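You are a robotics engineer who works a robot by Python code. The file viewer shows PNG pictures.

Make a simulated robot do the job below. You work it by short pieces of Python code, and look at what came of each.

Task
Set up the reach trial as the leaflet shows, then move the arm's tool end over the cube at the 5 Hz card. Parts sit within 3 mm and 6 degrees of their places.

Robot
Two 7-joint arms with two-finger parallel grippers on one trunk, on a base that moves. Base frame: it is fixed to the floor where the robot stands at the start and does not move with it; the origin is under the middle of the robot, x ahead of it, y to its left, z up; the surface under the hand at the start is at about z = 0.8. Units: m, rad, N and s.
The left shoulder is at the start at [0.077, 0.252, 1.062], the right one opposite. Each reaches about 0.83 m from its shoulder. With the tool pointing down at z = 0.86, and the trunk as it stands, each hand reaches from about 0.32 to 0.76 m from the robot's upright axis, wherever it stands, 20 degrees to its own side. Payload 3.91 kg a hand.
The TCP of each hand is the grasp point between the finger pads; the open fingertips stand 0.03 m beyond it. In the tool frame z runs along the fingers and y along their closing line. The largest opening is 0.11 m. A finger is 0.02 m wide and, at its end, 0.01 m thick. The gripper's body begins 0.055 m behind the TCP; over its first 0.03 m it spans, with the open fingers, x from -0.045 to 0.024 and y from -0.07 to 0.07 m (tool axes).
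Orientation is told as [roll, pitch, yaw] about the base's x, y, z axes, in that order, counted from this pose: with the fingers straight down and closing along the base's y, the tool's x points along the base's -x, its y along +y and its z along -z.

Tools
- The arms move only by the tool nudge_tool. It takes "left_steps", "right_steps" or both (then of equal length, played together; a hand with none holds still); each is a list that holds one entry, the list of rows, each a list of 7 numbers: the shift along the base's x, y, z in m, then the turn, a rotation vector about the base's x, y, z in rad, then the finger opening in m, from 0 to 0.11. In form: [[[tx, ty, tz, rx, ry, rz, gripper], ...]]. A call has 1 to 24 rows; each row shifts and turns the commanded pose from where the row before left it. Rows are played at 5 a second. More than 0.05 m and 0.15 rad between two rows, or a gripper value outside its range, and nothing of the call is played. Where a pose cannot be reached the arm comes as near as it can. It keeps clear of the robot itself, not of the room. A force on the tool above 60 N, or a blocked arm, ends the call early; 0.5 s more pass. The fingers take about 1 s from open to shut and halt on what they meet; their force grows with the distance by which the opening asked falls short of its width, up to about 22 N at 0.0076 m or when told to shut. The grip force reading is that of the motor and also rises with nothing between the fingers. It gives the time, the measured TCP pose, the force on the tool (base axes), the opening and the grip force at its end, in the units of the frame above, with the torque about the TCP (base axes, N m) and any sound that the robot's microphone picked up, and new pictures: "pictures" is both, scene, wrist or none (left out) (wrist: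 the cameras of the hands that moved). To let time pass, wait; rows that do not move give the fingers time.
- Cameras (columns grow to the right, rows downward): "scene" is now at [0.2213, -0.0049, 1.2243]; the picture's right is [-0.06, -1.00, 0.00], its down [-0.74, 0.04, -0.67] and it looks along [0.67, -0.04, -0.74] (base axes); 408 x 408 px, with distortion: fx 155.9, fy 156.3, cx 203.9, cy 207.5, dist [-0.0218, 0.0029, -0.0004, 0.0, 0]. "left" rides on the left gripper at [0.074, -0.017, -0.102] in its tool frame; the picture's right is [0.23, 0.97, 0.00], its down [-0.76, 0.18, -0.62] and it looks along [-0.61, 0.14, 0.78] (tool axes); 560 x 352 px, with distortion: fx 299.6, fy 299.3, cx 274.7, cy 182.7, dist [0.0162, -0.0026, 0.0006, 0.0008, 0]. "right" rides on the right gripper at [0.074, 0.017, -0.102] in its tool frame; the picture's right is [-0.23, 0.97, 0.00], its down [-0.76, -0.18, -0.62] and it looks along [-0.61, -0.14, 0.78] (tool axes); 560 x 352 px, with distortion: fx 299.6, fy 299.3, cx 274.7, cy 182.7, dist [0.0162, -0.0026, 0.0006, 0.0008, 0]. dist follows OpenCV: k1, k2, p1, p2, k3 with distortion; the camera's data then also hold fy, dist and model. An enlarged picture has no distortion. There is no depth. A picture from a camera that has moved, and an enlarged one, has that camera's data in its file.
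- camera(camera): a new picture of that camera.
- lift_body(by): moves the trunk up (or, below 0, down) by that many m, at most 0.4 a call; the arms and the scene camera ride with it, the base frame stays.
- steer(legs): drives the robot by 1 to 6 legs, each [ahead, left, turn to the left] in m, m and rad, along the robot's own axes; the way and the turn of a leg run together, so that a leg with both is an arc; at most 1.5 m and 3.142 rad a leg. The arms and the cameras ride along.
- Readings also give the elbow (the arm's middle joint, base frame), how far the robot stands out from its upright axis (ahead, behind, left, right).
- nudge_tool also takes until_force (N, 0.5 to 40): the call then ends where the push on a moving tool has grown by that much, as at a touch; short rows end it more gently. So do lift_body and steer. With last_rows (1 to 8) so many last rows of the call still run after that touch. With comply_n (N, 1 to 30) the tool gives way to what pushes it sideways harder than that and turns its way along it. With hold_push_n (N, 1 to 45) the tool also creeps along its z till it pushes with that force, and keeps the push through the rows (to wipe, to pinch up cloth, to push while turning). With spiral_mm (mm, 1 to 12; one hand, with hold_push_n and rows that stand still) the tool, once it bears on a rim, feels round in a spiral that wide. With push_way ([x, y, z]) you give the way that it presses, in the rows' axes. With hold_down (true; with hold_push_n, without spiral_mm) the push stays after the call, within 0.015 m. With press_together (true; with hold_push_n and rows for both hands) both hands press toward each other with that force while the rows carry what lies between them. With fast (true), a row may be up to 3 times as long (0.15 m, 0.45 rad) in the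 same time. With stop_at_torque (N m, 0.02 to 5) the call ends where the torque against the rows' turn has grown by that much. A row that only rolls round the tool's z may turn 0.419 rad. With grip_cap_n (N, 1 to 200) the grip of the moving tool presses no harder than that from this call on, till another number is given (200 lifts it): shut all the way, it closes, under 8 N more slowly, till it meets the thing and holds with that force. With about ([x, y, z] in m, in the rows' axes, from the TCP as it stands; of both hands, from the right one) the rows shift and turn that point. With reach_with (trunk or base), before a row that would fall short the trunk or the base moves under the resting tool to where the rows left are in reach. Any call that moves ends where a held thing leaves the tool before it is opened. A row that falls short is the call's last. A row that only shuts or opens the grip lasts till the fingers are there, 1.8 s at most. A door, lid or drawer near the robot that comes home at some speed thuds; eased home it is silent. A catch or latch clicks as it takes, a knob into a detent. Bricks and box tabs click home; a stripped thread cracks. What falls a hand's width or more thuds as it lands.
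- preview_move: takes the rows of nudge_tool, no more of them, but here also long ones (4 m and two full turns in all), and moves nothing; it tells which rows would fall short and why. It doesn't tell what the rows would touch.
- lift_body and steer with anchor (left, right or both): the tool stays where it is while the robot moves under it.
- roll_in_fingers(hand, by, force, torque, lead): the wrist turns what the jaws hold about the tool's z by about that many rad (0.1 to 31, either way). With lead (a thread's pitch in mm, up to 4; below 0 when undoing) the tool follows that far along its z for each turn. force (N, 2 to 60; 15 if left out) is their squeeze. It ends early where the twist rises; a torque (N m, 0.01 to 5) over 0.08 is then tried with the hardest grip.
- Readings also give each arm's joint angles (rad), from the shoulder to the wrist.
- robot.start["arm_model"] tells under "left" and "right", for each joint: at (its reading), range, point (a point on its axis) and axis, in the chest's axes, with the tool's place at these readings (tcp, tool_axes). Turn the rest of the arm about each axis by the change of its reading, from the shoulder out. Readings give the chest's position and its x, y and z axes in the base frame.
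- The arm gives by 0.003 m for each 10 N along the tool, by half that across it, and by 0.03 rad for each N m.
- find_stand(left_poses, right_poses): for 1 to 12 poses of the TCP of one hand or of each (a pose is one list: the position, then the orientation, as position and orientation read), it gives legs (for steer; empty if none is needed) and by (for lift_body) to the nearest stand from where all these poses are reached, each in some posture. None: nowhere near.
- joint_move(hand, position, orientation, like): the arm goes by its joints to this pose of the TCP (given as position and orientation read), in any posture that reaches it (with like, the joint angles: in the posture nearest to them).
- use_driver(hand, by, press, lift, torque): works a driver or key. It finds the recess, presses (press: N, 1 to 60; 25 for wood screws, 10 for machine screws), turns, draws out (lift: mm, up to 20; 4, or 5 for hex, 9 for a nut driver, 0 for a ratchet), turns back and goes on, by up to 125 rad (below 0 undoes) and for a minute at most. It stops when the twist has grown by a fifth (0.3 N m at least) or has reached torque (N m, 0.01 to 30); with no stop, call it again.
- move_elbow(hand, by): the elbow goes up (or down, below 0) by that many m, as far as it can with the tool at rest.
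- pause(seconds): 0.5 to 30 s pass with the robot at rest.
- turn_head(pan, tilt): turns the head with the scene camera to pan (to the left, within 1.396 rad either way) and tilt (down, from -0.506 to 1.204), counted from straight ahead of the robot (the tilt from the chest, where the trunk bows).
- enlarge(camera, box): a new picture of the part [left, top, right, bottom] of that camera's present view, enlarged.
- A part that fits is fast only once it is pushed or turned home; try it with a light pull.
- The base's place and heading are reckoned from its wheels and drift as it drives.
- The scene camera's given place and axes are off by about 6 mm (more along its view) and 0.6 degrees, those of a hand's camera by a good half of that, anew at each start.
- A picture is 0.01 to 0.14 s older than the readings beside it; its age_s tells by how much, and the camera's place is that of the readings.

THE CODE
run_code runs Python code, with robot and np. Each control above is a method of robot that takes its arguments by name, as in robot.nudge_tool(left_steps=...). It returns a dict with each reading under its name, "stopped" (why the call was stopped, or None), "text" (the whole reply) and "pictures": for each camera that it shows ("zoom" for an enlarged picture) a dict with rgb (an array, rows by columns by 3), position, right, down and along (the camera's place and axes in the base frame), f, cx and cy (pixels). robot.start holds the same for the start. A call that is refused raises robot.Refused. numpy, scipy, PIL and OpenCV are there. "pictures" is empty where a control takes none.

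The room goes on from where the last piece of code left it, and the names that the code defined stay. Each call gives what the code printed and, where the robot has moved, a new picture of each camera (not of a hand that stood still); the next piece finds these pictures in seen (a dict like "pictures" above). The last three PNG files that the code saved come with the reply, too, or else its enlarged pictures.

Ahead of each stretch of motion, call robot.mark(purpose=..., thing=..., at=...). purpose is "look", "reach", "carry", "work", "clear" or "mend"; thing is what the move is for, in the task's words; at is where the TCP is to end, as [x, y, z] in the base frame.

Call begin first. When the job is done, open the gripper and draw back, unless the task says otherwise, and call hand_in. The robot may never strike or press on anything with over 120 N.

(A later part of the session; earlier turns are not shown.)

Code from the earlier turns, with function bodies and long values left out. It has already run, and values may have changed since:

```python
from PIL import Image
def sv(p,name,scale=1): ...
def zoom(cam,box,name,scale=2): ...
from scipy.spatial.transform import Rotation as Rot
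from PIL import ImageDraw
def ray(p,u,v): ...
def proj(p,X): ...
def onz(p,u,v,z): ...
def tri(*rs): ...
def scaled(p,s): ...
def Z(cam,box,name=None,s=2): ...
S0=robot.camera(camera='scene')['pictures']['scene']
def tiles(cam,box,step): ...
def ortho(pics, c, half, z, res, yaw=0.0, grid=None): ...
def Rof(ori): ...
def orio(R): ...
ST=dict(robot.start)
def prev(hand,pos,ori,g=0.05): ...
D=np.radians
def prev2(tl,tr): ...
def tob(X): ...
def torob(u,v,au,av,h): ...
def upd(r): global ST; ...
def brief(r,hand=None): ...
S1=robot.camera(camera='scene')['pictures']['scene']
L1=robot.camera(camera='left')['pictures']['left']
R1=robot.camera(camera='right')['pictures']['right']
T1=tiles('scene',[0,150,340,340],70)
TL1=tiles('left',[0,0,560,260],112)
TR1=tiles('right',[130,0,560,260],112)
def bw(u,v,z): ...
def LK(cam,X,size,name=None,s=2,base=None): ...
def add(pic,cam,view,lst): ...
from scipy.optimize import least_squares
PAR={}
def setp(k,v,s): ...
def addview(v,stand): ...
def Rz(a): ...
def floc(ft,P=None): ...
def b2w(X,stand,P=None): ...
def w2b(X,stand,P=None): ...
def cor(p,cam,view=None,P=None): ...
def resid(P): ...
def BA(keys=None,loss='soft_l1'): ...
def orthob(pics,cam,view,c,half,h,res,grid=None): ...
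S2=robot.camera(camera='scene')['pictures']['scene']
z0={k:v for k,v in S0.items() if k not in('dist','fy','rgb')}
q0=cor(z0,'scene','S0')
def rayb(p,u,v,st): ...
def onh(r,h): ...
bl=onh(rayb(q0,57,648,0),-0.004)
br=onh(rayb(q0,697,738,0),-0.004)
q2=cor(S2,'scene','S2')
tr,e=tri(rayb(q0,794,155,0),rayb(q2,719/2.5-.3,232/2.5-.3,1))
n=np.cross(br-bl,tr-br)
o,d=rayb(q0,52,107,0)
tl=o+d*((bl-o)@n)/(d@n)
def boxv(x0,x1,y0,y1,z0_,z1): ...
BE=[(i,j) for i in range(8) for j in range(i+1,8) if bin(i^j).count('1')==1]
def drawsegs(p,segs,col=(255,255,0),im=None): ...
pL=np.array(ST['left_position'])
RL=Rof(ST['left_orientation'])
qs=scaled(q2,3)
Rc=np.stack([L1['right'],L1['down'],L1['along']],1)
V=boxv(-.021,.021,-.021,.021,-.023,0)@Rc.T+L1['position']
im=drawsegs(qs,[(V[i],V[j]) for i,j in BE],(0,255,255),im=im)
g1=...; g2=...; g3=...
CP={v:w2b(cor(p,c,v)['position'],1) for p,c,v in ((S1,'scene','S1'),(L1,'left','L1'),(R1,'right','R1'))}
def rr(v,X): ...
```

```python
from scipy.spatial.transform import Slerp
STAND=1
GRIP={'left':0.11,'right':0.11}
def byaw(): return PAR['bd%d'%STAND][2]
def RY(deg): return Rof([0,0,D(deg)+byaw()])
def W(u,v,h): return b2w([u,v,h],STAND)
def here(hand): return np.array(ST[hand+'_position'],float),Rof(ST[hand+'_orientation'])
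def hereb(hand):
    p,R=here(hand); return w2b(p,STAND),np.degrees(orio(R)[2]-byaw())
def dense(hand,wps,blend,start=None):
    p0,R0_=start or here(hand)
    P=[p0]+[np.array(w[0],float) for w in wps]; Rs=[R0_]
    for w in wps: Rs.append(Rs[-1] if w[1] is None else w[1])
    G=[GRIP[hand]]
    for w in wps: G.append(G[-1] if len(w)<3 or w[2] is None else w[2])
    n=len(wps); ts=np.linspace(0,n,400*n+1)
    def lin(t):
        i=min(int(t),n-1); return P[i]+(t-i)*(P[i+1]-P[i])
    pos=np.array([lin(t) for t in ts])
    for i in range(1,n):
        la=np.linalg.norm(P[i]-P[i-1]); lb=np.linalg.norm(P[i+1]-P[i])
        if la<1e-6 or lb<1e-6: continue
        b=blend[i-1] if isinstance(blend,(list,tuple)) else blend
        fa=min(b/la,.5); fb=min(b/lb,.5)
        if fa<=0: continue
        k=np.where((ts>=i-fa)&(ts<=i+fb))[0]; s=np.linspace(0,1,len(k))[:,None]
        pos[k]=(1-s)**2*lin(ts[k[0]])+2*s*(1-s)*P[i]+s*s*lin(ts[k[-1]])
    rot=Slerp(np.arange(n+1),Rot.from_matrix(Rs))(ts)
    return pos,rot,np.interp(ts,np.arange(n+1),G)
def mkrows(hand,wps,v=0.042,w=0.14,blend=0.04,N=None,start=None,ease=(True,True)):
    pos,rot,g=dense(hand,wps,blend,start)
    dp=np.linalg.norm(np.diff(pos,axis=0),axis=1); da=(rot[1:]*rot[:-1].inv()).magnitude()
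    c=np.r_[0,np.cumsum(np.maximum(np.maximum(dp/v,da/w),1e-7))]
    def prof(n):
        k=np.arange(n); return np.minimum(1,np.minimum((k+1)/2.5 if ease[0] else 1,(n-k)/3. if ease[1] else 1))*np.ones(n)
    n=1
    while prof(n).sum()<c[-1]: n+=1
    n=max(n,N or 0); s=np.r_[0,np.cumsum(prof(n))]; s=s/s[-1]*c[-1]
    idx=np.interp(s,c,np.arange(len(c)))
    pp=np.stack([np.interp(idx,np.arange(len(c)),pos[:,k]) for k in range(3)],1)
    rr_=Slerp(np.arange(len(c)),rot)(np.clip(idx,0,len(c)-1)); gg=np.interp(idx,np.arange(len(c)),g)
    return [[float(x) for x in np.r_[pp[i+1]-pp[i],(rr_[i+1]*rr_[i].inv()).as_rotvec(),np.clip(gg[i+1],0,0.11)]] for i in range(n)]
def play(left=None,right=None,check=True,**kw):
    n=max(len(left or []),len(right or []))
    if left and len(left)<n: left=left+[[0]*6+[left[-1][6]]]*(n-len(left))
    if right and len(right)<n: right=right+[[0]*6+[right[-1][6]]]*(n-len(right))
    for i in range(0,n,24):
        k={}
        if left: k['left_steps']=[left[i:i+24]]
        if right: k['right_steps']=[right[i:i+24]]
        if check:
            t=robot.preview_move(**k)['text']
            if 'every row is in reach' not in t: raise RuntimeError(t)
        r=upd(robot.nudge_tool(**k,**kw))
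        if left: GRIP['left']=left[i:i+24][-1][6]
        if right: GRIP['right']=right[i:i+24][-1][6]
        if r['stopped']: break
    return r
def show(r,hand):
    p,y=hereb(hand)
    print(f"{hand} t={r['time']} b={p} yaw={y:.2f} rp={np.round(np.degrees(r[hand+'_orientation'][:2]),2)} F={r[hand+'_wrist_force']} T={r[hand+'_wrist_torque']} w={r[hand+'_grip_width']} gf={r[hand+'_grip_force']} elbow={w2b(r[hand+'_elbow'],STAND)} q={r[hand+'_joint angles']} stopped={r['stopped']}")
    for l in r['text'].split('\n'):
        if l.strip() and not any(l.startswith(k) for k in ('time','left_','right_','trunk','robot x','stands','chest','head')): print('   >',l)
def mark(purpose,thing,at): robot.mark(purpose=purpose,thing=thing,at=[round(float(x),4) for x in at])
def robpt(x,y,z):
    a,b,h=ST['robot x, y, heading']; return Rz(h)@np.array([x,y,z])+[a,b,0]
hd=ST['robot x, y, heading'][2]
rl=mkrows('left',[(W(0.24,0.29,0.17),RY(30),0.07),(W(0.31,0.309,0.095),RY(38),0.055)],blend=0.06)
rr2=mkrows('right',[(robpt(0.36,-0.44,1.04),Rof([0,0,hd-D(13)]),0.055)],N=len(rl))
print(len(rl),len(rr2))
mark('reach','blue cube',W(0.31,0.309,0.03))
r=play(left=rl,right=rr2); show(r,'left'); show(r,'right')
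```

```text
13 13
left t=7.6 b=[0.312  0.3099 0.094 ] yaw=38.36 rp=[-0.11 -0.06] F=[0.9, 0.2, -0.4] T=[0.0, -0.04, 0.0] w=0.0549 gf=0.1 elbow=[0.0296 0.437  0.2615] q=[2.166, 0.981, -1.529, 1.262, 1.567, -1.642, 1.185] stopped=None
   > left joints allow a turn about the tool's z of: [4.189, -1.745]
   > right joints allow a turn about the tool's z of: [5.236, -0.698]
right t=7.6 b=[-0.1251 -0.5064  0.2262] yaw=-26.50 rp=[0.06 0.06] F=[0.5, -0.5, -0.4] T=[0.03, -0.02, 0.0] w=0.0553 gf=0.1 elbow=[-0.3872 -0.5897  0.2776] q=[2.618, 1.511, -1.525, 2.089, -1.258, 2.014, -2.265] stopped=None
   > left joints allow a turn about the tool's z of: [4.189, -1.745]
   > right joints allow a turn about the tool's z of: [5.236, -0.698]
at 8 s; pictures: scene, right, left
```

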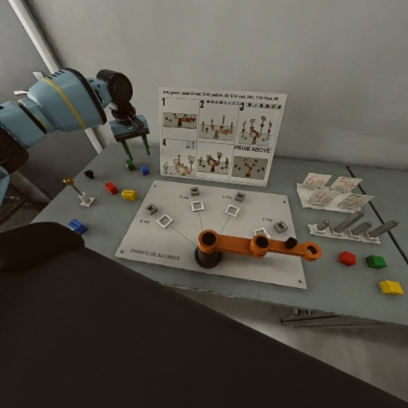

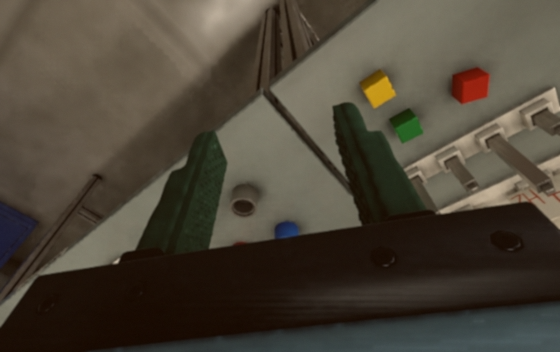

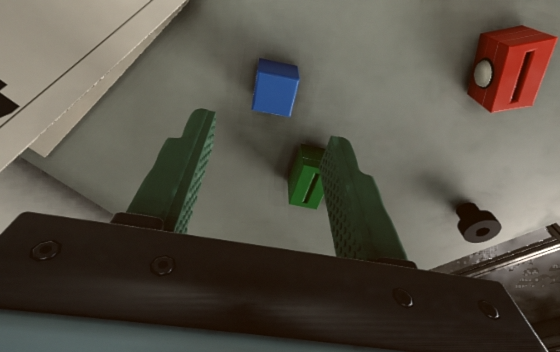

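```python
from scipy.ndimage import map_coordinates, gaussian_filter1d
def tobp(p,cam,view=None,stand=None):
    # picture with corrected pose, expressed in the board frame
    st=STAND if stand is None else stand
    q=cor(p,cam,view); Rb=Rz(PAR['bd%d'%st][2])
    q['position']=w2b(q['position'],st)
    for k in('right','down','along'): q[k]=q[k]@Rb
    return q
def LB(cam,Xb,size,s=2,view=None):
    z=LK(cam,W(*Xb),size,None,s); q=tobp(z,cam,view); q['raw']={k:v for k,v in z.items() if k!='rgb'}; return q
def boxedges(c,R,half,cam,sil_only=False,skip=()):
    V=boxv(-half[0],half[0],-half[1],half[1],-half[2],half[2]); out=[]
    cl=(np.asarray(cam)-c)@R
    for i,j in BE:
        ax=[k for k in range(3) if V[i][k]==V[j][k]]
        vis=[np.sign(V[i][k])*(cl[k]-V[i][k])>0 for k in ax]
        if not any(vis) or (sil_only and all(vis)) or (i,j) in skip: continue
        out.append((i,j))
    return out
def boxpts(c,R,half): return boxv(-half[0],half[0],-half[1],half[1],-half[2],half[2])@R.T+c
def edgesearch(p,A,B,rad,n=6,lo=0.12,hi=0.88,minG=1.0):
    im=p.get('_f')
    if im is None: im=p['_f']=np.log(np.asarray(p['rgb']).astype(np.float32)+25)*60
    a,b=proj(p,np.array([A,B])); L=np.linalg.norm(b-a)
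    if L<8: return np.zeros((0,2))
    t=(b-a)/L; nn=np.array([-t[1],t[0]]); H,Wd=im.shape[:2]; pts=[]
    off=np.arange(-rad-4,rad+4.01,0.5); seg=(hi-lo)*L/n
    for s in np.linspace(lo,hi,n+1)[:-1]*L+seg/2:
        al=np.linspace(-seg/2,seg/2,9)
        P=a+(s+al[:,None,None])*t+off[None,:,None]*nn
        if P[...,0].min()<0 or P[...,1].min()<0 or P[...,0].max()>Wd-1 or P[...,1].max()>H-1: continue
        pr=np.stack([map_coordinates(im[...,k],[P[...,1],P[...,0]],order=1).mean(0) for k in range(3)],1)
        g=np.linalg.norm(gaussian_filter1d(pr,2.5,axis=0,order=1,mode='nearest'),axis=1)*2
        sc=g*np.exp(-0.5*(off/rad)**2); sc[np.abs(off)>rad]=0
        k=int(np.argmax(sc))
        while 0<k<len(g)-1 and (g[k+1]>g[k] or g[k-1]>g[k]): k+=1 if g[k+1]>g[k-1] else -1
        if k<1 or k>len(g)-2 or g[k]<minG or abs(off[k])>rad: continue
        d=0.5*(g[k-1]-g[k+1])/(g[k-1]-2*g[k]+g[k+1]-1e-9)
        pts.append(a+s*t+(off[k]+0.5*d)*nn)
    return np.array(pts).reshape(-1,2)
def fingerish(p,pts,r=5):
    im=np.asarray(p['rgb']).astype(float); out=[]
    for x,y in pts:
        w=im[max(0,int(y)-r):int(y)+r+1,max(0,int(x)-r):int(x)+r+1].reshape(-1,3)
        if len(w)==0: out.append(True); continue
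        g=(w[:,1]>w[:,0]*1.02)&(w[:,1]<110)&(w[:,2]>0.45*w[:,1])&(w[:,2]<0.9*w[:,1])&((w[:,1]-w[:,2])>6)&(w[:,1]>1.12*w[:,2])
        out.append(g.mean()>0.25)
    return np.array(out,bool)
def fit(pics,model,x0,sig,rads=(0.003,0.0015,0.0007,0.0004),verbose=True,nofinger=False,n=6):
    # model(x,p) -> list of 3D segments ; the list's makeup must depend only on (p, x at search time) via model(x,p,xref)
    x=np.array(x0,float); x0=x.copy(); sig=np.array(sig,float)
    for rad in rads:
        xr=x.copy(); meas=[]
        for p in pics:
            m=[]
            for A,B in model(x,p,xr):
                sc=p['f']/((np.asarray(A)-p['position'])@p['along'])
                pts=edgesearch(p,A,B,max(2.5,rad*sc),n=n)
                if nofinger and len(pts): pts=pts[~fingerish(p,pts)]
                m.append(pts)
            meas.append(m)
        def res(x):
            o=[]
            for p,m in zip(pics,meas):
                for (A,B),pts in zip(model(x,p,xr),m):
                    if len(pts)==0: continue
                    a,b=proj(p,np.array([A,B])); t=(b-a)/np.linalg.norm(b-a)
                    sc=p['f']/((np.asarray(A)-p['position'])@p['along'])
                    o.append((pts-a)@np.array([-t[1],t[0]])/sc/max(0.00015,rad/6))
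            return np.concatenate(o+[(x-x0)/sig])
        s=least_squares(res,x,x_scale=sig,loss='cauchy',f_scale=1.0); x=s.x
    r=res(x)[:-len(x)]*max(0.00015,rad/6)
    if verbose: print('fit',np.round(x,5),'n',len(r),'med|r| mm %.3f'%(np.median(np.abs(r))*1e3),'inl',int((np.abs(r)<0.0003).sum()))
    fit.meas=meas
    return x
def overlay(p,segs,name,meas=None,col=(255,255,0)):
    im=drawsegs(p,segs,col)
    if meas is not None:
        d=ImageDraw.Draw(im)
        for m in meas:
            for x,y in m: d.ellipse([x-1.5,y-1.5,x+1.5,y+1.5],fill=(255,0,255))
    if name: im.save(name)
    return im
def m_box(x,p,xr,sil=False):
    # x: u,v,hbottom,yaw,sx,sy,sz
    def g(x): return np.array([x[0],x[1],x[2]+x[6]/2]),Rz(x[3]),np.array(x[4:7])/2
    V=boxpts(*g(x)); return [(V[i],V[j]) for i,j in boxedges(*g(xr),p['position'],sil)]
HT=-0.012
pa=LB('left',(0.31,0.309,0),0.06); pb=LB('scene',(0.31,0.309,0),0.1)
x=fit([pa],m_box,[0.31,0.309,HT,D(38),.025,.025,.025],[.01,.01,1e-5,.2,.002,.002,.002],rads=(0.005,0.003,0.0015,0.0007,0.0004))
print(np.degrees(x[3])); overlay(pa,m_box(x,pa,x),'a.png',fit.meas[0])
x2=fit([pb],m_box,x,[.01,.01,1e-5,.2,1e-5,1e-5,1e-5]); overlay(pb,m_box(x2,pb,x2),'b.png',fit.meas[0])
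```

```text
fit [ 0.31    0.3071 -0.012   0.7012  0.0241  0.0258  0.0281] n 53 med|r| mm 0.050 inl 52
40.175853680021845
fit [ 0.3088  0.3082 -0.012   0.7143  0.0241  0.0258  0.0281] n 44 med|r| mm 0.136 inl 29
at 8 s; pictures: a.png, b.png
```

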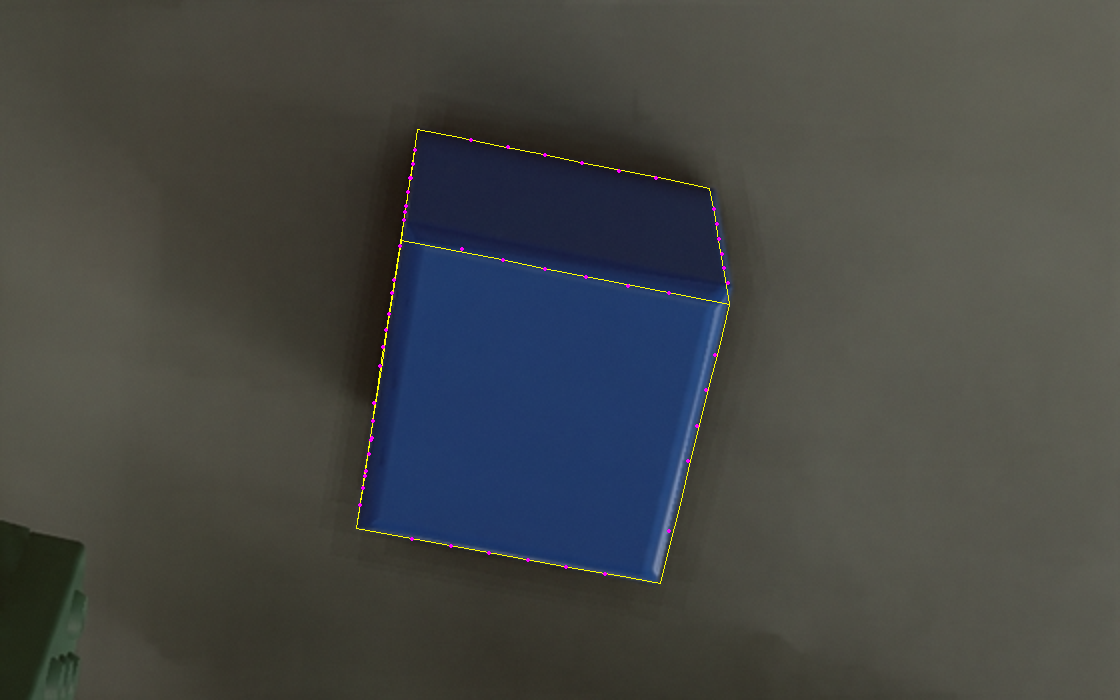

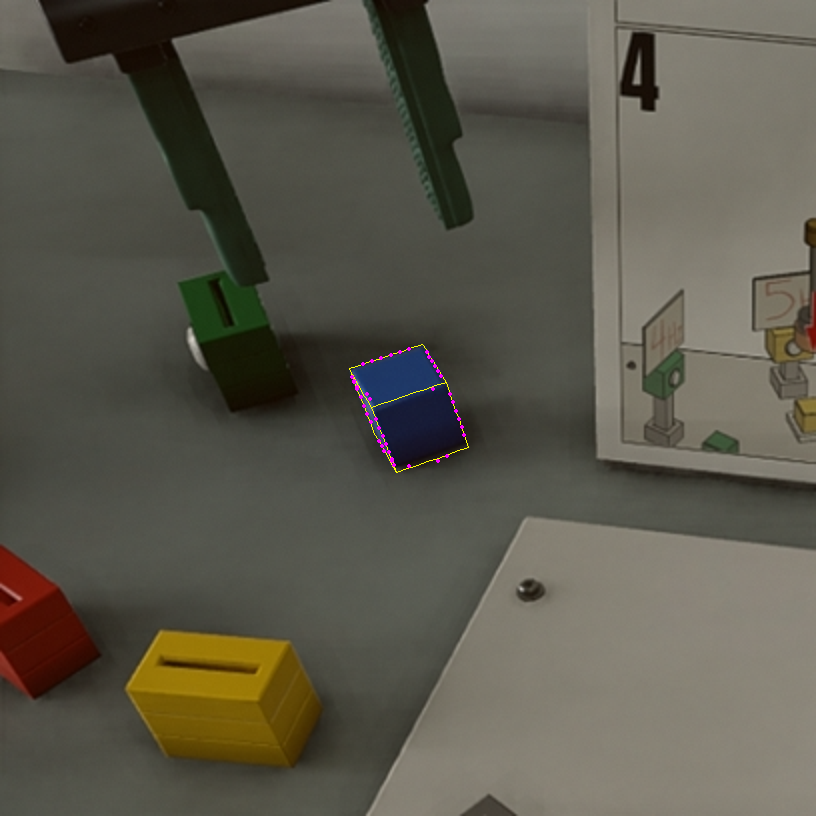

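```python
def m_sil(x,p,xr): return m_box(x,p,xr,True)
for s_ in (0.025,0.026):
    xs=fit([pa],m_sil,[x[0],x[1],HT+0.001,x[3],s_,s_,s_-0.002],[.01,.01,.003,.2,1e-5,1e-5,1e-5],rads=(0.0015,0.0007,0.0004))
xs=fit([pa],m_sil,[x[0],x[1],HT+0.001,x[3],.0255,.0255,.0235],[.01,.01,1e-5,.2,.001,.001,.001],rads=(0.0015,0.0007,0.0004))
# remember the other parts as this camera sees them
KEEP={}
KEEP['L2_red']=LB('left',(0.20,0.385,0.01),0.08);KEEP['L2_green']=LB('left',(0.322,0.378,0.01),0.08);KEEP['L2_bush']=LB('left',(0.25,0.52,0.0),0.08)
sv(KEEP['L2_red'],'a.png');sv(KEEP['L2_bush'],'b.png')
KEEP['S3_bush']=LB('scene',(0.25,0.50,0.0),0.1);sv(KEEP['S3_bush'],'c.png')
print(hereb('left'))
```

```text
fit [ 0.3088  0.3056 -0.004   0.7043  0.025   0.025   0.023 ] n 36 med|r| mm 0.054 inl 36
fit [ 0.3107  0.3078 -0.0121  0.704   0.026   0.026   0.024 ] n 36 med|r| mm 0.054 inl 36
fit [ 0.311   0.3079 -0.011   0.701   0.0274  0.0257  0.0208] n 36 med|r| mm 0.023 inl 36
(array([0.312 , 0.3099, 0.094 ]), np.float64(38.35578849963189))
at 8 s; pictures: a.png, b.png, c.png
```

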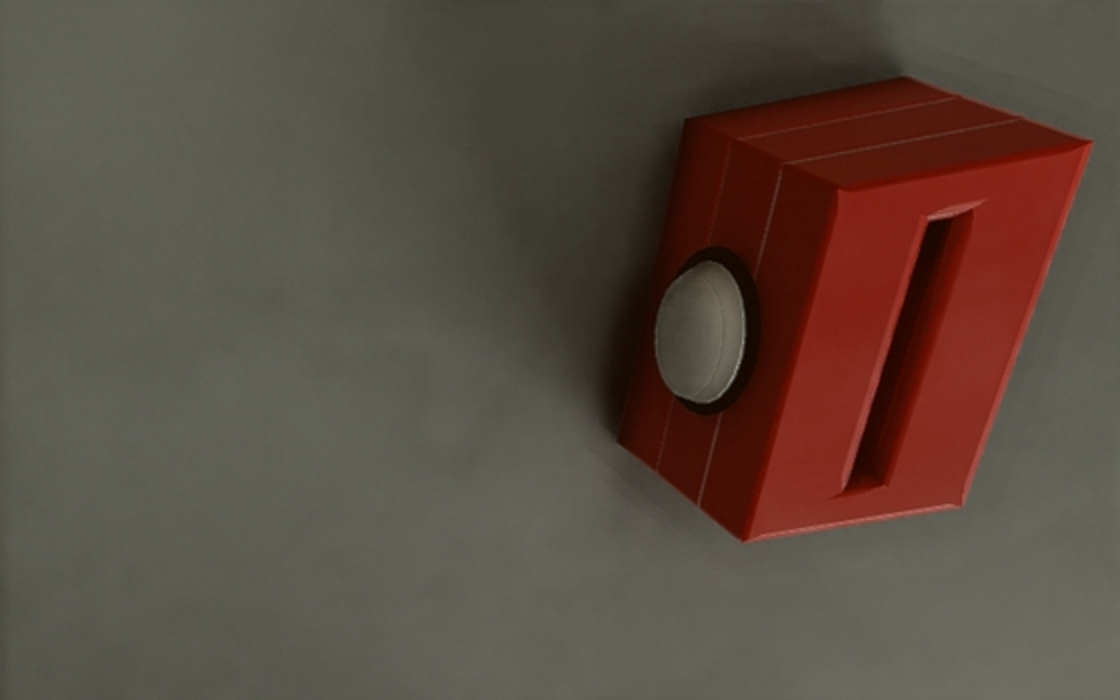

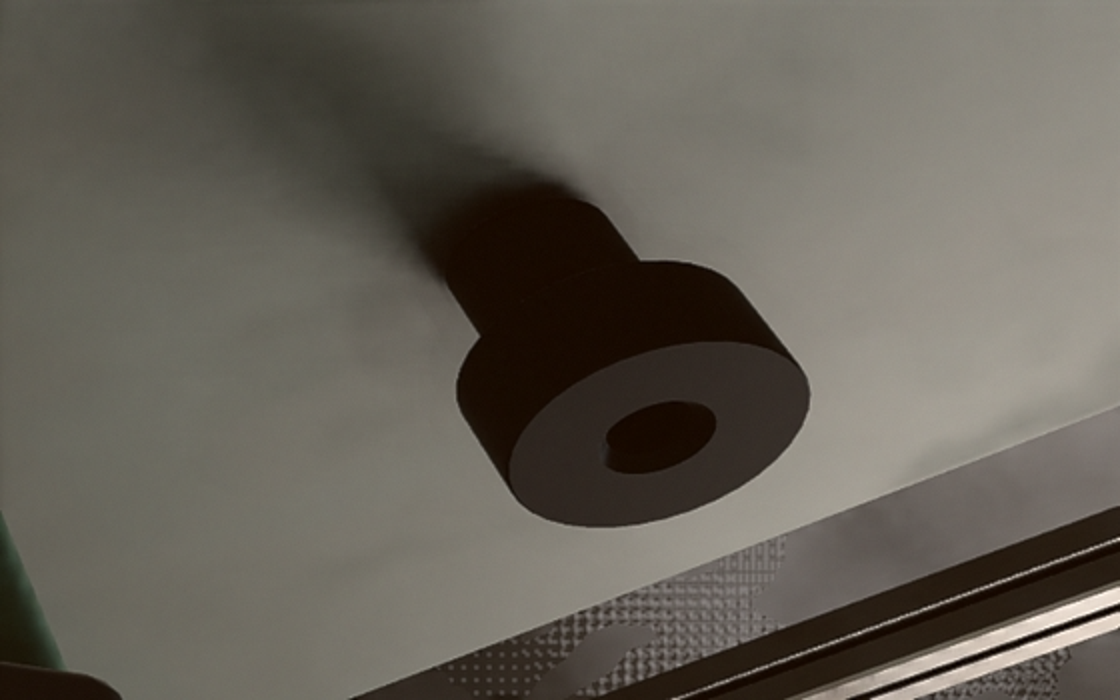

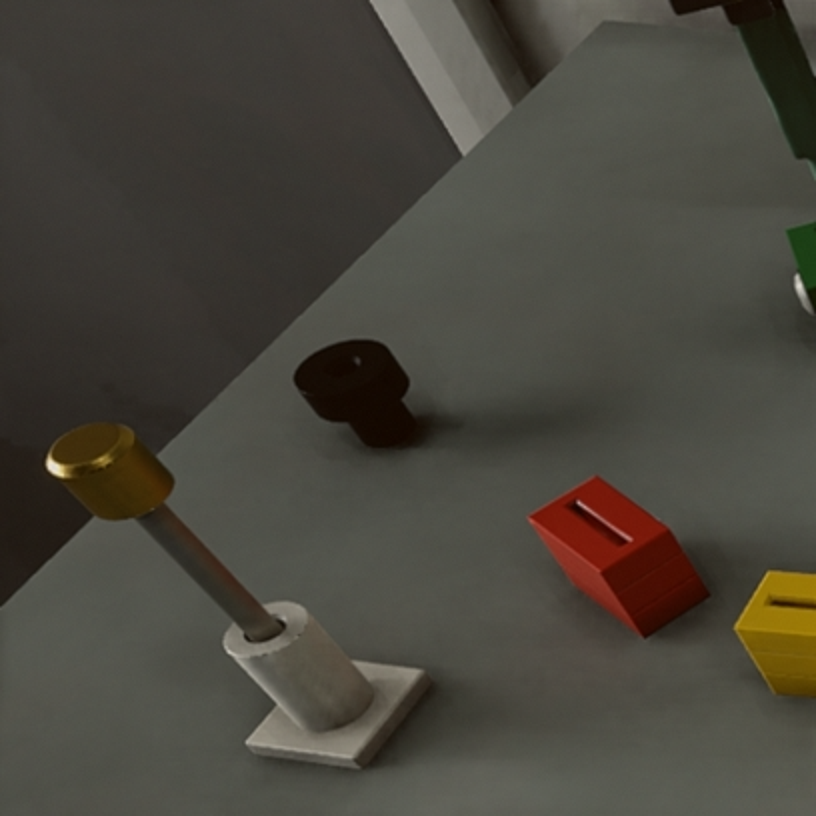

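```python
def close_rows(n=1,g=0.0): return [[0,0,0,0,0,0,g]]*n
mark('reach','blue cube',W(0.3105,0.3076,0.031))
rows=mkrows('left',[(W(0.3105,0.3076,0.06),RY(40.3),0.048),(W(0.3105,0.3076,0.031),RY(40.3),0.045)],v=0.025,blend=0.015)
r=play(left=rows+close_rows()); show(r,'left')
```

```text
left t=9.7 b=[0.309  0.3063 0.0312] yaw=40.13 rp=[0.17 0.11] F=[-0.8, -0.3, -0.1] T=[0.0, 0.02, 0.0] w=0.0 gf=17.6 elbow=[0.0296 0.4379 0.2369] q=[2.046, 0.981, -1.531, 1.276, 1.536, -1.531, 1.229] stopped=None
   > left joints allow a turn about the tool's z of: [4.189, -1.745]
at 10 s; pictures: scene, left
```

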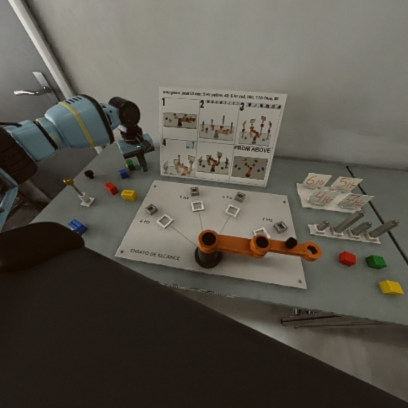

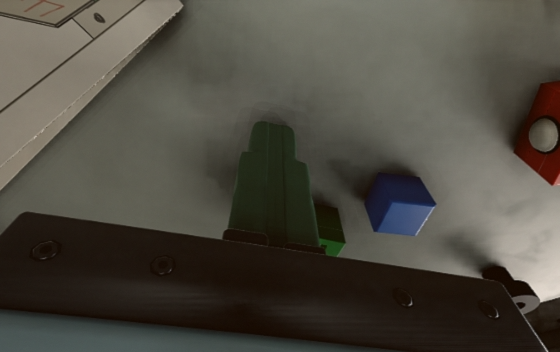

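```python
pL,RL=here('left')
ps=LB('scene',(0.29,0.34,0.02),0.16,2.5); pl=LB('left',(0.29,0.34,0.0),0.16,2)
def tool2b(hand,X):
    p,R=here(hand); return w2b(np.asarray(X)@R.T+p,STAND)
segs=[]
for bx in [boxv(-.01,.01,0,.01,0,.03),boxv(-.01,.01,-.01,0,0,.03)]:
    V=tool2b('left',bx); segs+=[(V[i],V[j]) for i,j in BE]
overlay(ps,segs,'a.png'); overlay(pl,segs,'b.png')
print(r['text'])
```

```text
time: 9.7
left_position: [0.9137, 0.325, 0.8444]
left_orientation: [0.003, 0.002, 0.418]
left_wrist_force: [-0.8, -0.3, -0.1]
left_wrist_torque: [0.0, 0.02, 0.0]
left_grip_width: 0.0
left_grip_force: 17.6
left_joint angles: [2.046, 0.981, -1.531, 1.276, 1.536, -1.531, 1.229]
left_elbow: [0.682, 0.5293, 1.0501]
right_position: [0.2704, -0.3344, 1.0394]
right_orientation: [0.001, 0.001, -0.747]
right_wrist_force: [0.8, 0.7, 0.4]
right_wrist_torque: [-0.01, -0.02, -0.01]
right_grip_width: 0.0553
right_grip_force: 0.0
right_joint angles: [2.618, 1.511, -1.525, 2.089, -1.258, 2.014, -2.264]
right_elbow: [-0.0046, -0.3415, 1.0908]
left joints allow a turn about the tool's z of: [4.189, -1.745]
trunk travel left (down, up): [-0.328, 0.186]
robot x, y, heading: [0.1778, 0.2261, -0.521]
stands out: [0.647, 0.311, 0.577, 0.649]
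chest position: [0.2311, 0.1932, 1.0758]
chest axes: [[0.7365, -0.4194, -0.5308], [0.4949, 0.869, 0.0], [0.4612, -0.2627, 0.8475]]
head pan, tilt: [0.4, 0.902]
at 10 s; pictures: a.png, b.png
```

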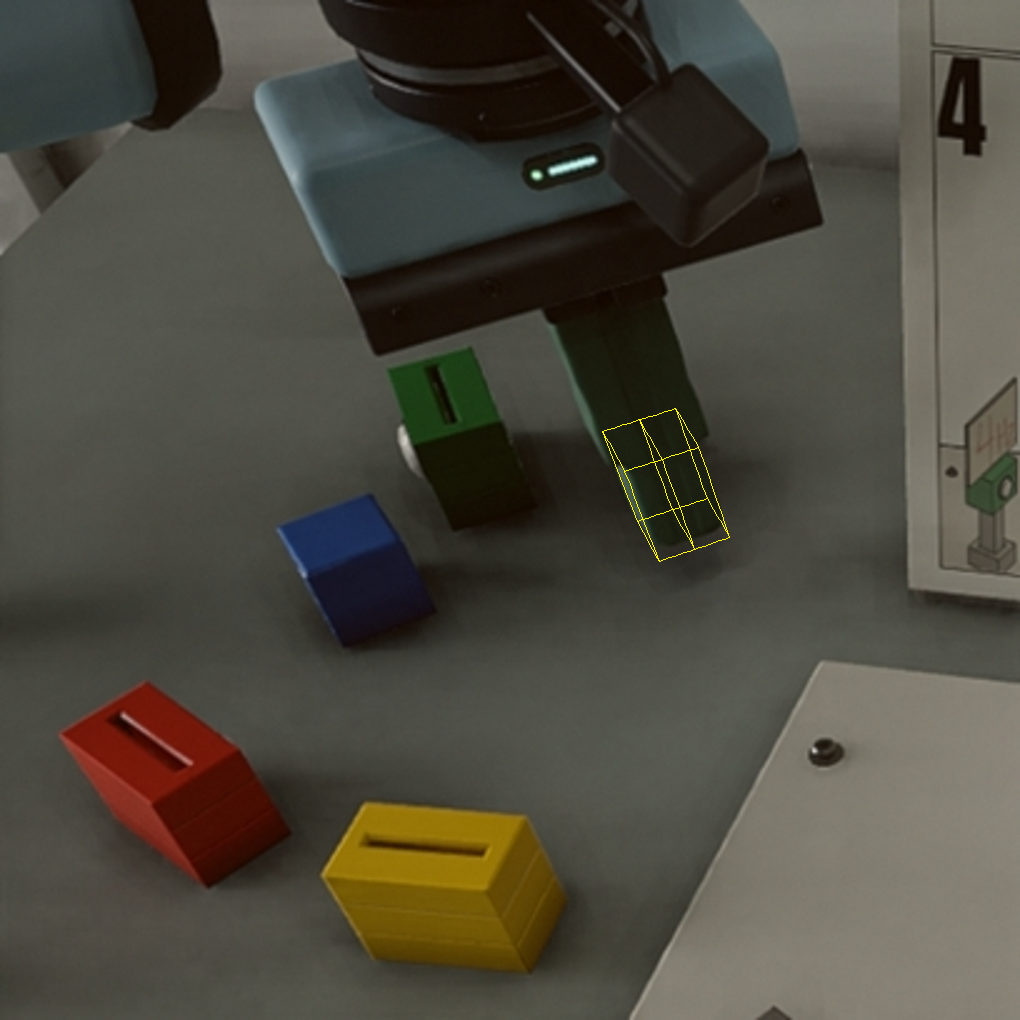

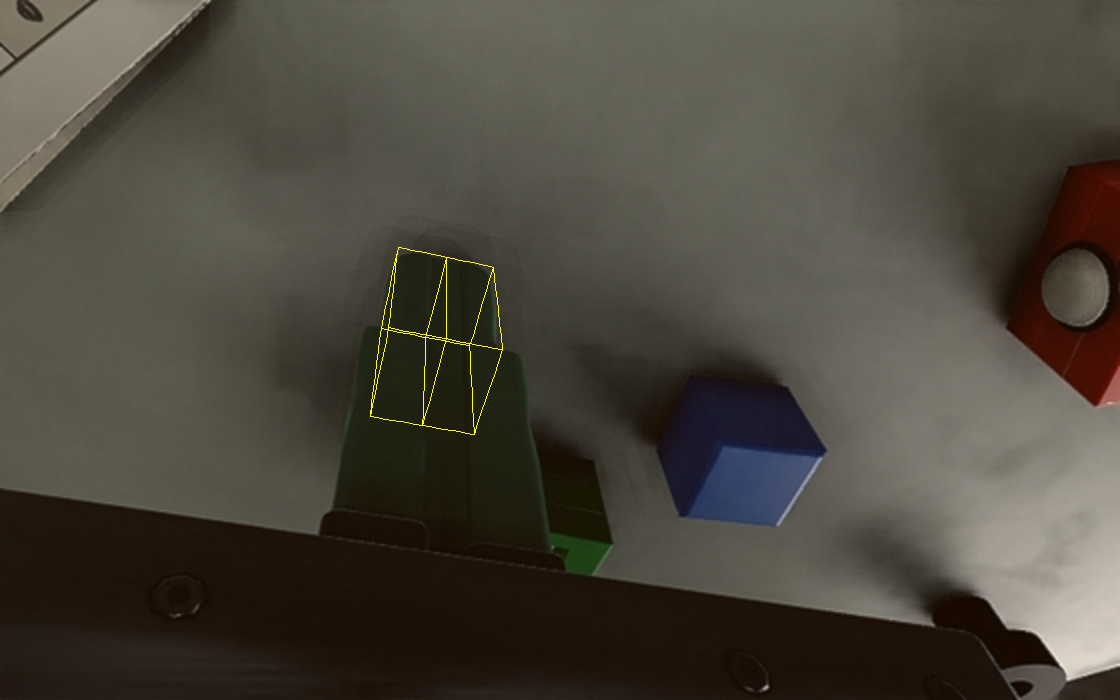

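```python
print(np.array(rows))
pa=LB('left',(0.275,0.375,0),0.07); pb=LB('scene',(0.285,0.375,0),0.1)
sv(pa,'a.png'); sv(pb,'b.png')
def ph(p,u,v,h): return onz(p,u,v,h)
for uv in [(720,445),(826,452),(779,526),(678,516)]: print(ph(pl,*uv,0.0135))
for uv in [(277,527),(373,493),(400,547),(305,578)]: print(ph(ps,*uv,0.0135))
print('green now',[ph(ps,*uv,0.024) for uv in [(388,370),(471,348),(503,420),(415,444)]])
pb0=KEEP['S3_bush']
```

```text
[[-0.0005 -0.0004 -0.0079  0.0003  0.0004  0.0078  0.0534]
 [-0.001  -0.0008 -0.0157  0.0007  0.0008  0.016   0.0501]
 [-0.0006 -0.0005 -0.0197  0.0004  0.0005  0.0101  0.047 ]
 [-0.     -0.     -0.0131  0.      0.      0.      0.0457]
 [ 0.      0.     -0.0066  0.      0.      0.      0.045 ]]
[0.2762 0.3695 0.0135]
[0.2578 0.3862 0.0135]
[0.2756 0.4041 0.0135]
[0.2941 0.3855 0.0135]
[0.2779 0.4054 0.0135]
[0.2957 0.3867 0.0135]
[0.2755 0.3687 0.0135]
[0.2595 0.3875 0.0135]
green now [array([0.3358, 0.398 , 0.024 ]), array([0.3494, 0.3797, 0.024 ]), array([0.3194, 0.356 , 0.024 ]), array([0.3054, 0.3749, 0.024 ])]
at 10 s; pictures: a.png, b.png
```

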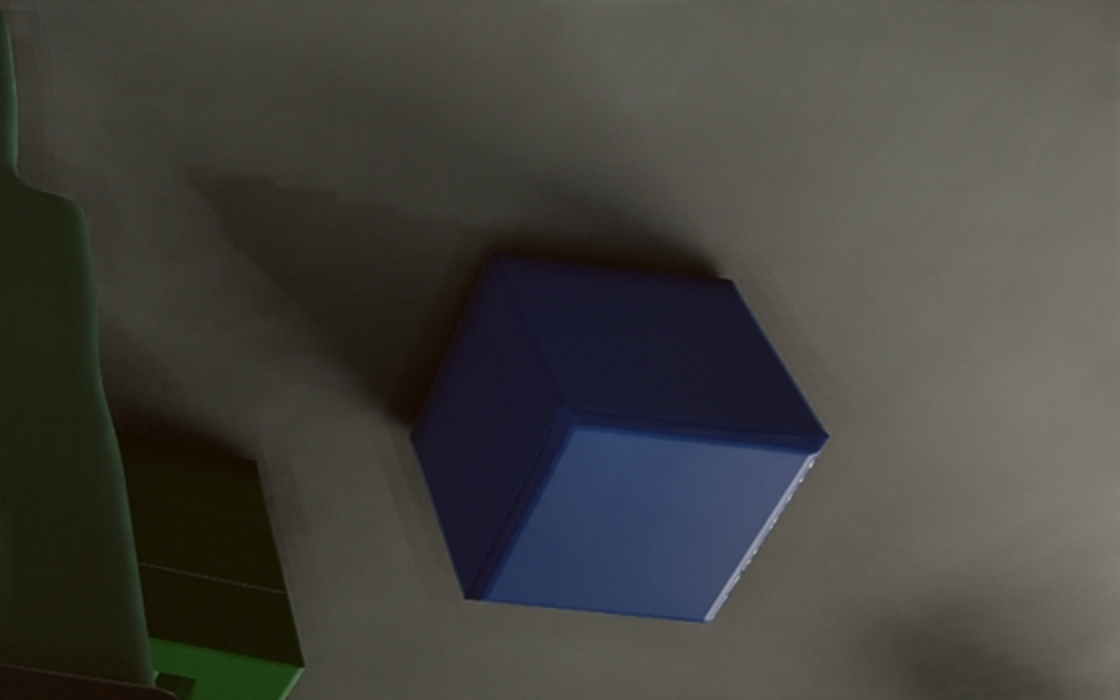

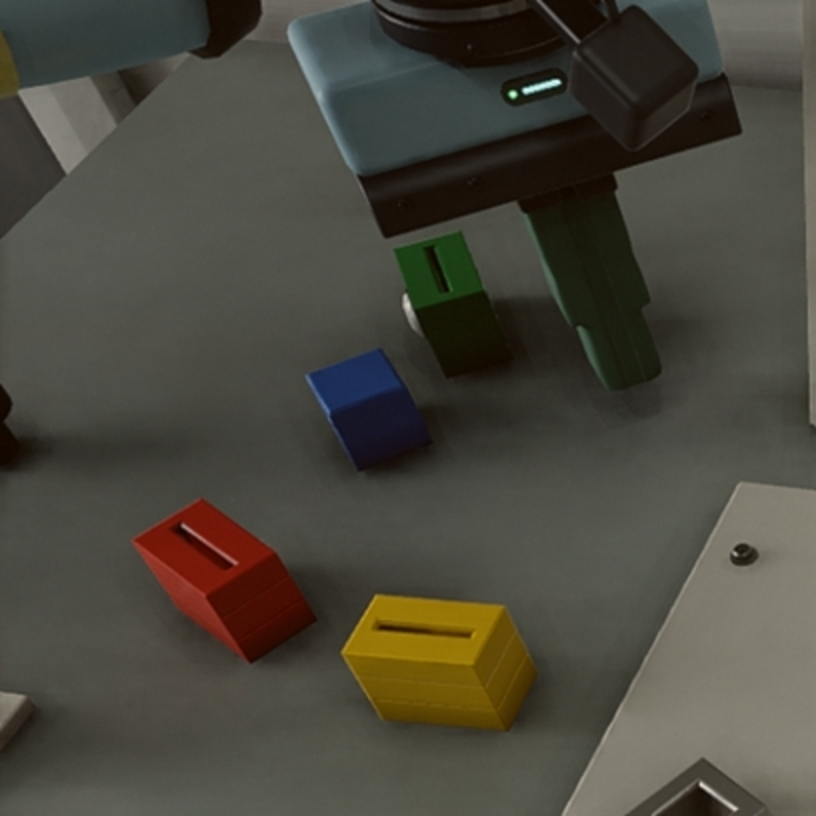

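```python
# body width from the scene view
def ontool(p,u,v,zt,hand):
    o,d=ray(p,u,v); P0=tool2b(hand,[0,0,0]); A=np.array([tool2b(hand,e)-P0 for e in np.eye(3)]).T
    o=(o-P0)@A; d=d@A; return o+d*(zt-o[2])/d[2]
print(ontool(ps,378,354,-0.055,'left'),ontool(ps,822,224,-0.055,'left'))
xc=fit([pa],m_sil,[0.2763,0.3867,HT+0.001,D(45),.026,.026,.024],[.01,.01,1e-5,.2,1e-5,1e-5,1e-5],rads=(0.003,0.0015,0.0007,0.0004)); print(np.degrees(xc[3]))
yw=np.degrees(xc[3])-90
mark('mend','blue cube',W(xc[0],xc[1],0.0275))
rows=mkrows('left',[(W(0.309,0.306,0.095),RY(35),0.03),(W(xc[0],xc[1],0.088),RY(yw),0.046)],blend=0.025)
r=play(left=rows); show(r,'left')
pa=LB('left',(xc[0],xc[1],0),0.06)
xc2=fit([pa],m_sil,xc,[.01,.01,1e-5,.2,1e-5,1e-5,1e-5],rads=(0.003,0.0015,0.0007,0.0004)); print(np.degrees(xc2[3])); overlay(pa,m_box(xc2,pa,xc2),'a.png',fit.meas[0])
```

```text
[ 0.0165  0.0541 -0.055 ] [ 0.0166 -0.0559 -0.055 ]
fit [ 0.2758  0.3866 -0.011   0.7904  0.026   0.026   0.024 ] n 36 med|r| mm 0.050 inl 36
45.28700382579876
left t=13.2 b=[0.2759 0.3852 0.0869] yaw=-44.55 rp=[-0.17 -0.23] F=[0.4, 0.5, -0.3] T=[0.03, -0.04, 0.01] w=0.0481 gf=0.0 elbow=[-0.0176  0.4868  0.253 ] q=[2.11, 1.182, -1.473, 1.37, 1.55, -1.646, -0.354] stopped=None
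   > left joints allow a turn about the tool's z of: [2.618, -3.316]
fit [ 0.2747  0.3864 -0.011   0.7926  0.026   0.026   0.024 ] n 36 med|r| mm 0.046 inl 36
45.41544130275351
at 13 s; pictures: scene, left, a.png
```

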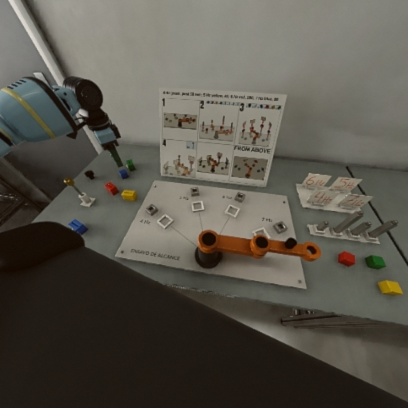

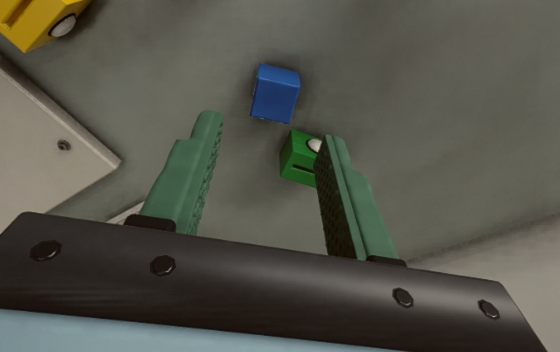

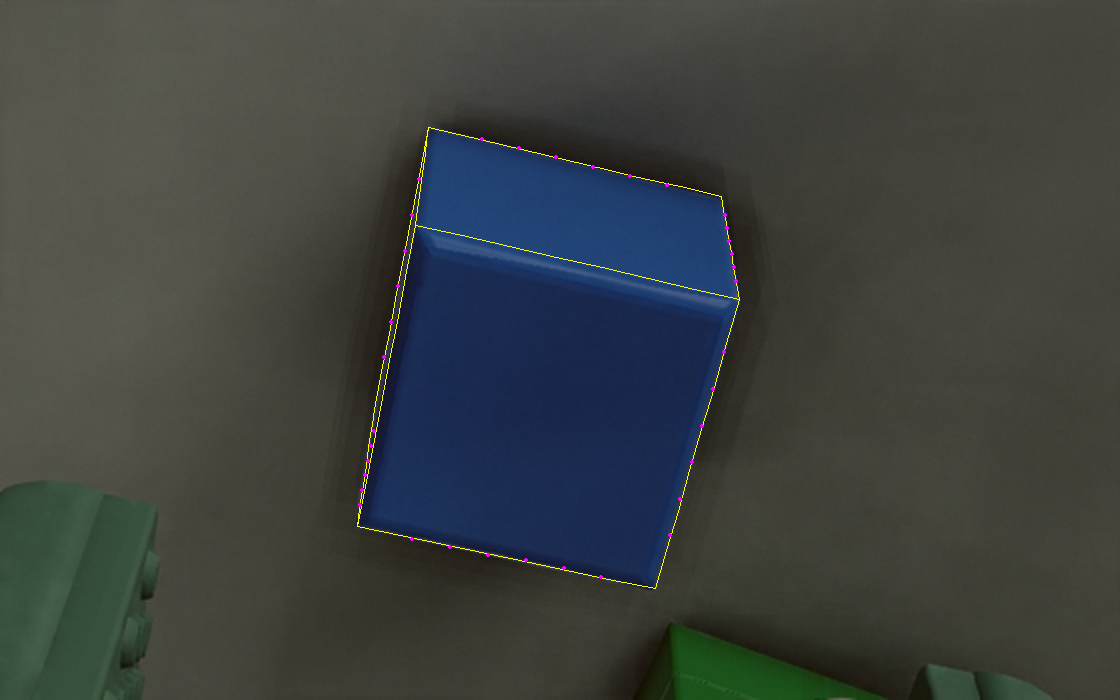

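```python
_dense0=dense
def dense(hand,wps,blend,start=None):
    pos,rot,g=_dense0(hand,wps,blend,start)
    G=[GRIP[hand]]
    for w in wps: G.append(G[-1] if len(w)<3 or w[2] is None else w[2])
    ts=np.linspace(0,len(wps),len(g)); return pos,rot,np.array(G)[np.clip(np.ceil(ts).astype(int),1,len(wps))]
_mk0=mkrows
def mkrows(hand,wps,**k):
    rows=_mk0(hand,wps,**k); G=[GRIP[hand]]+[w[2] for w in wps if len(w)>2 and w[2] is not None]
    for r_ in rows: r_[6]=float(min(G,key=lambda g:abs(g-r_[6])))
    return rows
CUBE=np.array([0.2750,0.3865])
rows=mkrows('left',[(W(*CUBE,0.0285),RY(-44.6),None)],v=0.022)
r=play(left=rows); show(r,'left')
ps=LB('scene',(0.275,0.3865,0.01),0.1,2.5); pl=LB('left',(0.275,0.3865,0.005),0.07,2)
xc3=fit([pl],m_sil,xc2,[.01,.01,1e-5,.2,1e-5,1e-5,1e-5],rads=(0.002,0.001,0.0007,0.0004),nofinger=True)
overlay(pl,m_box(xc3,pl,xc3),'a.png',fit.meas[0]); sv(ps,'b.png')
```

```text
left t=14.6 b=[0.2721 0.387  0.029 ] yaw=-44.61 rp=[0.17 0.23] F=[-0.3, 0.4, -0.7] T=[-0.01, 0.02, 0.0] w=0.0459 gf=0.1 elbow=[-0.0162  0.487   0.2433] q=[2.026, 1.187, -1.536, 1.377, 1.539, -1.508, -0.351] stopped=None
   > left joints allow a turn about the tool's z of: [2.618, -3.316]
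fit [ 0.2757  0.3858 -0.011   0.801   0.026   0.026   0.024 ] n 34 med|r| mm 0.063 inl 31
at 15 s; pictures: scene, left, a.png, b.png
```

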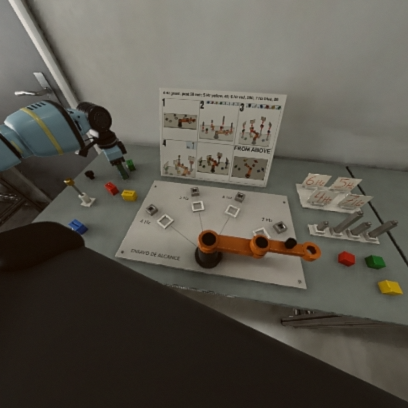

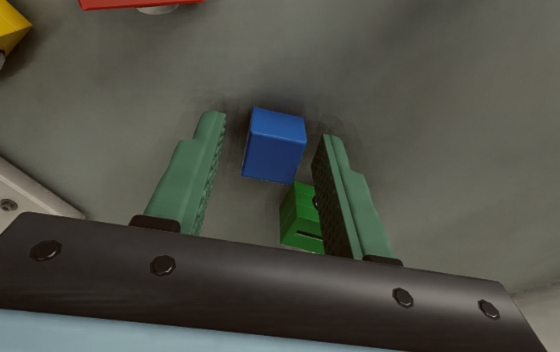

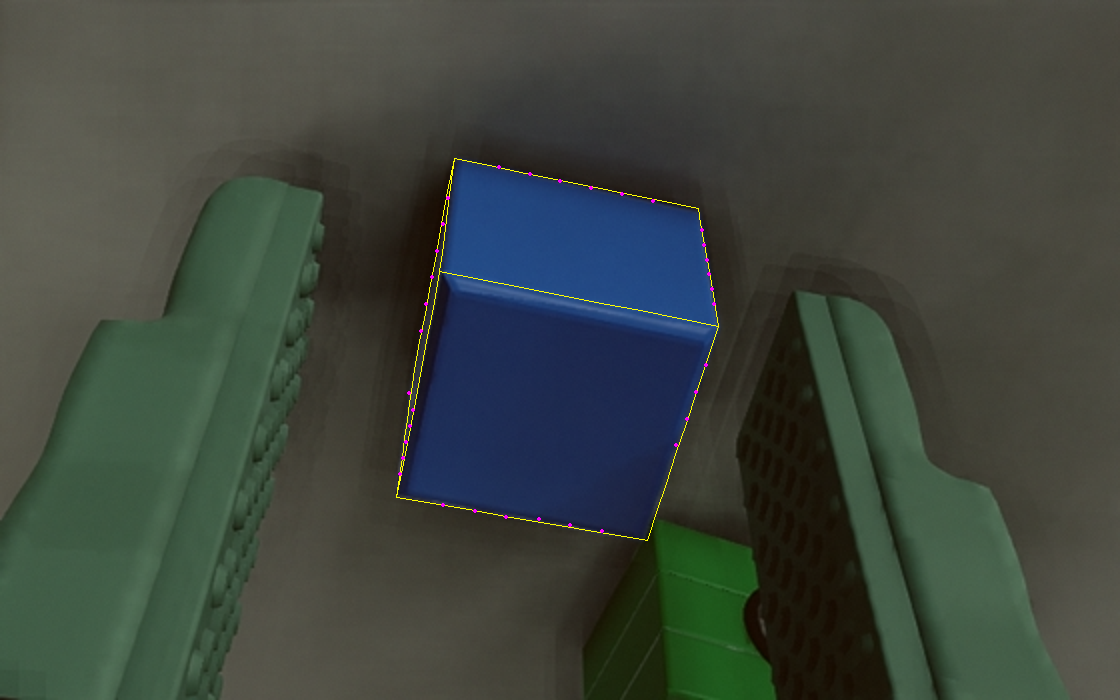

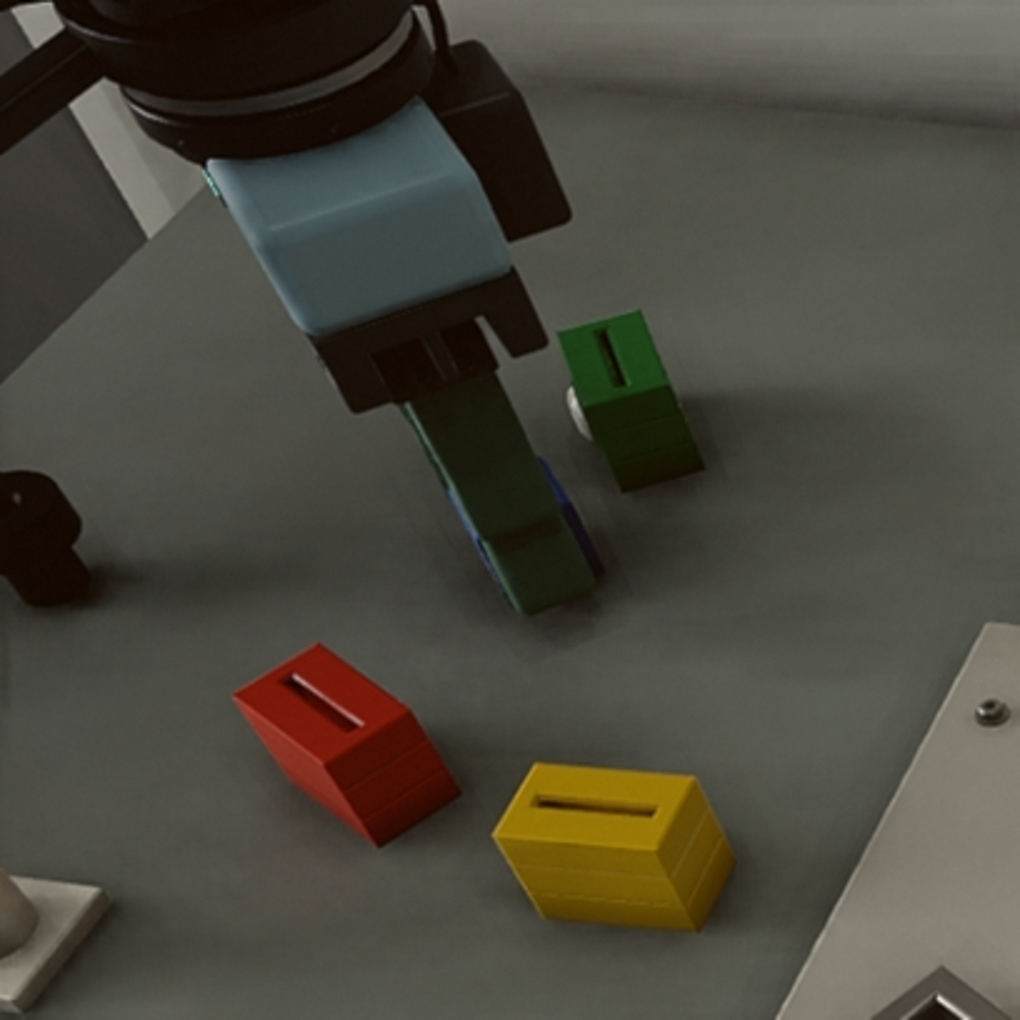

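```python
LOG=[]
_play0=play
def play(left=None,right=None,**kw):
    b={h:here(h) for h in('left','right')}
    r=_play0(left=left,right=right,**kw)
    for h,rows in(('left',left),('right',right)):
        if rows:
            dc=np.array(rows)[:,:3].sum(0); dm=here(h)[0]-b[h][0]
            LOG.append((h,dc,dm,r['stopped']))
            print(f'   [{h}] rows {len(rows)} moved-commanded (board, mm)',np.round((dm-dc)@Rz(byaw())*1e3,1))
    return r
r=play(left=close_rows(),grip_cap_n=15); show(r,'left')
pl=LB('left',(0.275,0.3865,0.005),0.07,2); sv(pl,'a.png')
```

```text
[left] rows 1 moved-commanded (board, mm) [-0.1 -0.   0. ]
left t=15.8 b=[0.272 0.387 0.029] yaw=-44.61 rp=[0.17 0.23] F=[-0.9, -0.6, 0.1] T=[-0.03, 0.01, 0.0] w=0.0253 gf=14.3 elbow=[-0.0169  0.4868  0.2397] q=[2.026, 1.187, -1.536, 1.377, 1.539, -1.508, -0.351] stopped=None
   > left joints allow a turn about the tool's z of: [2.618, -3.316]
at 16 s; pictures: scene, left, a.png
```

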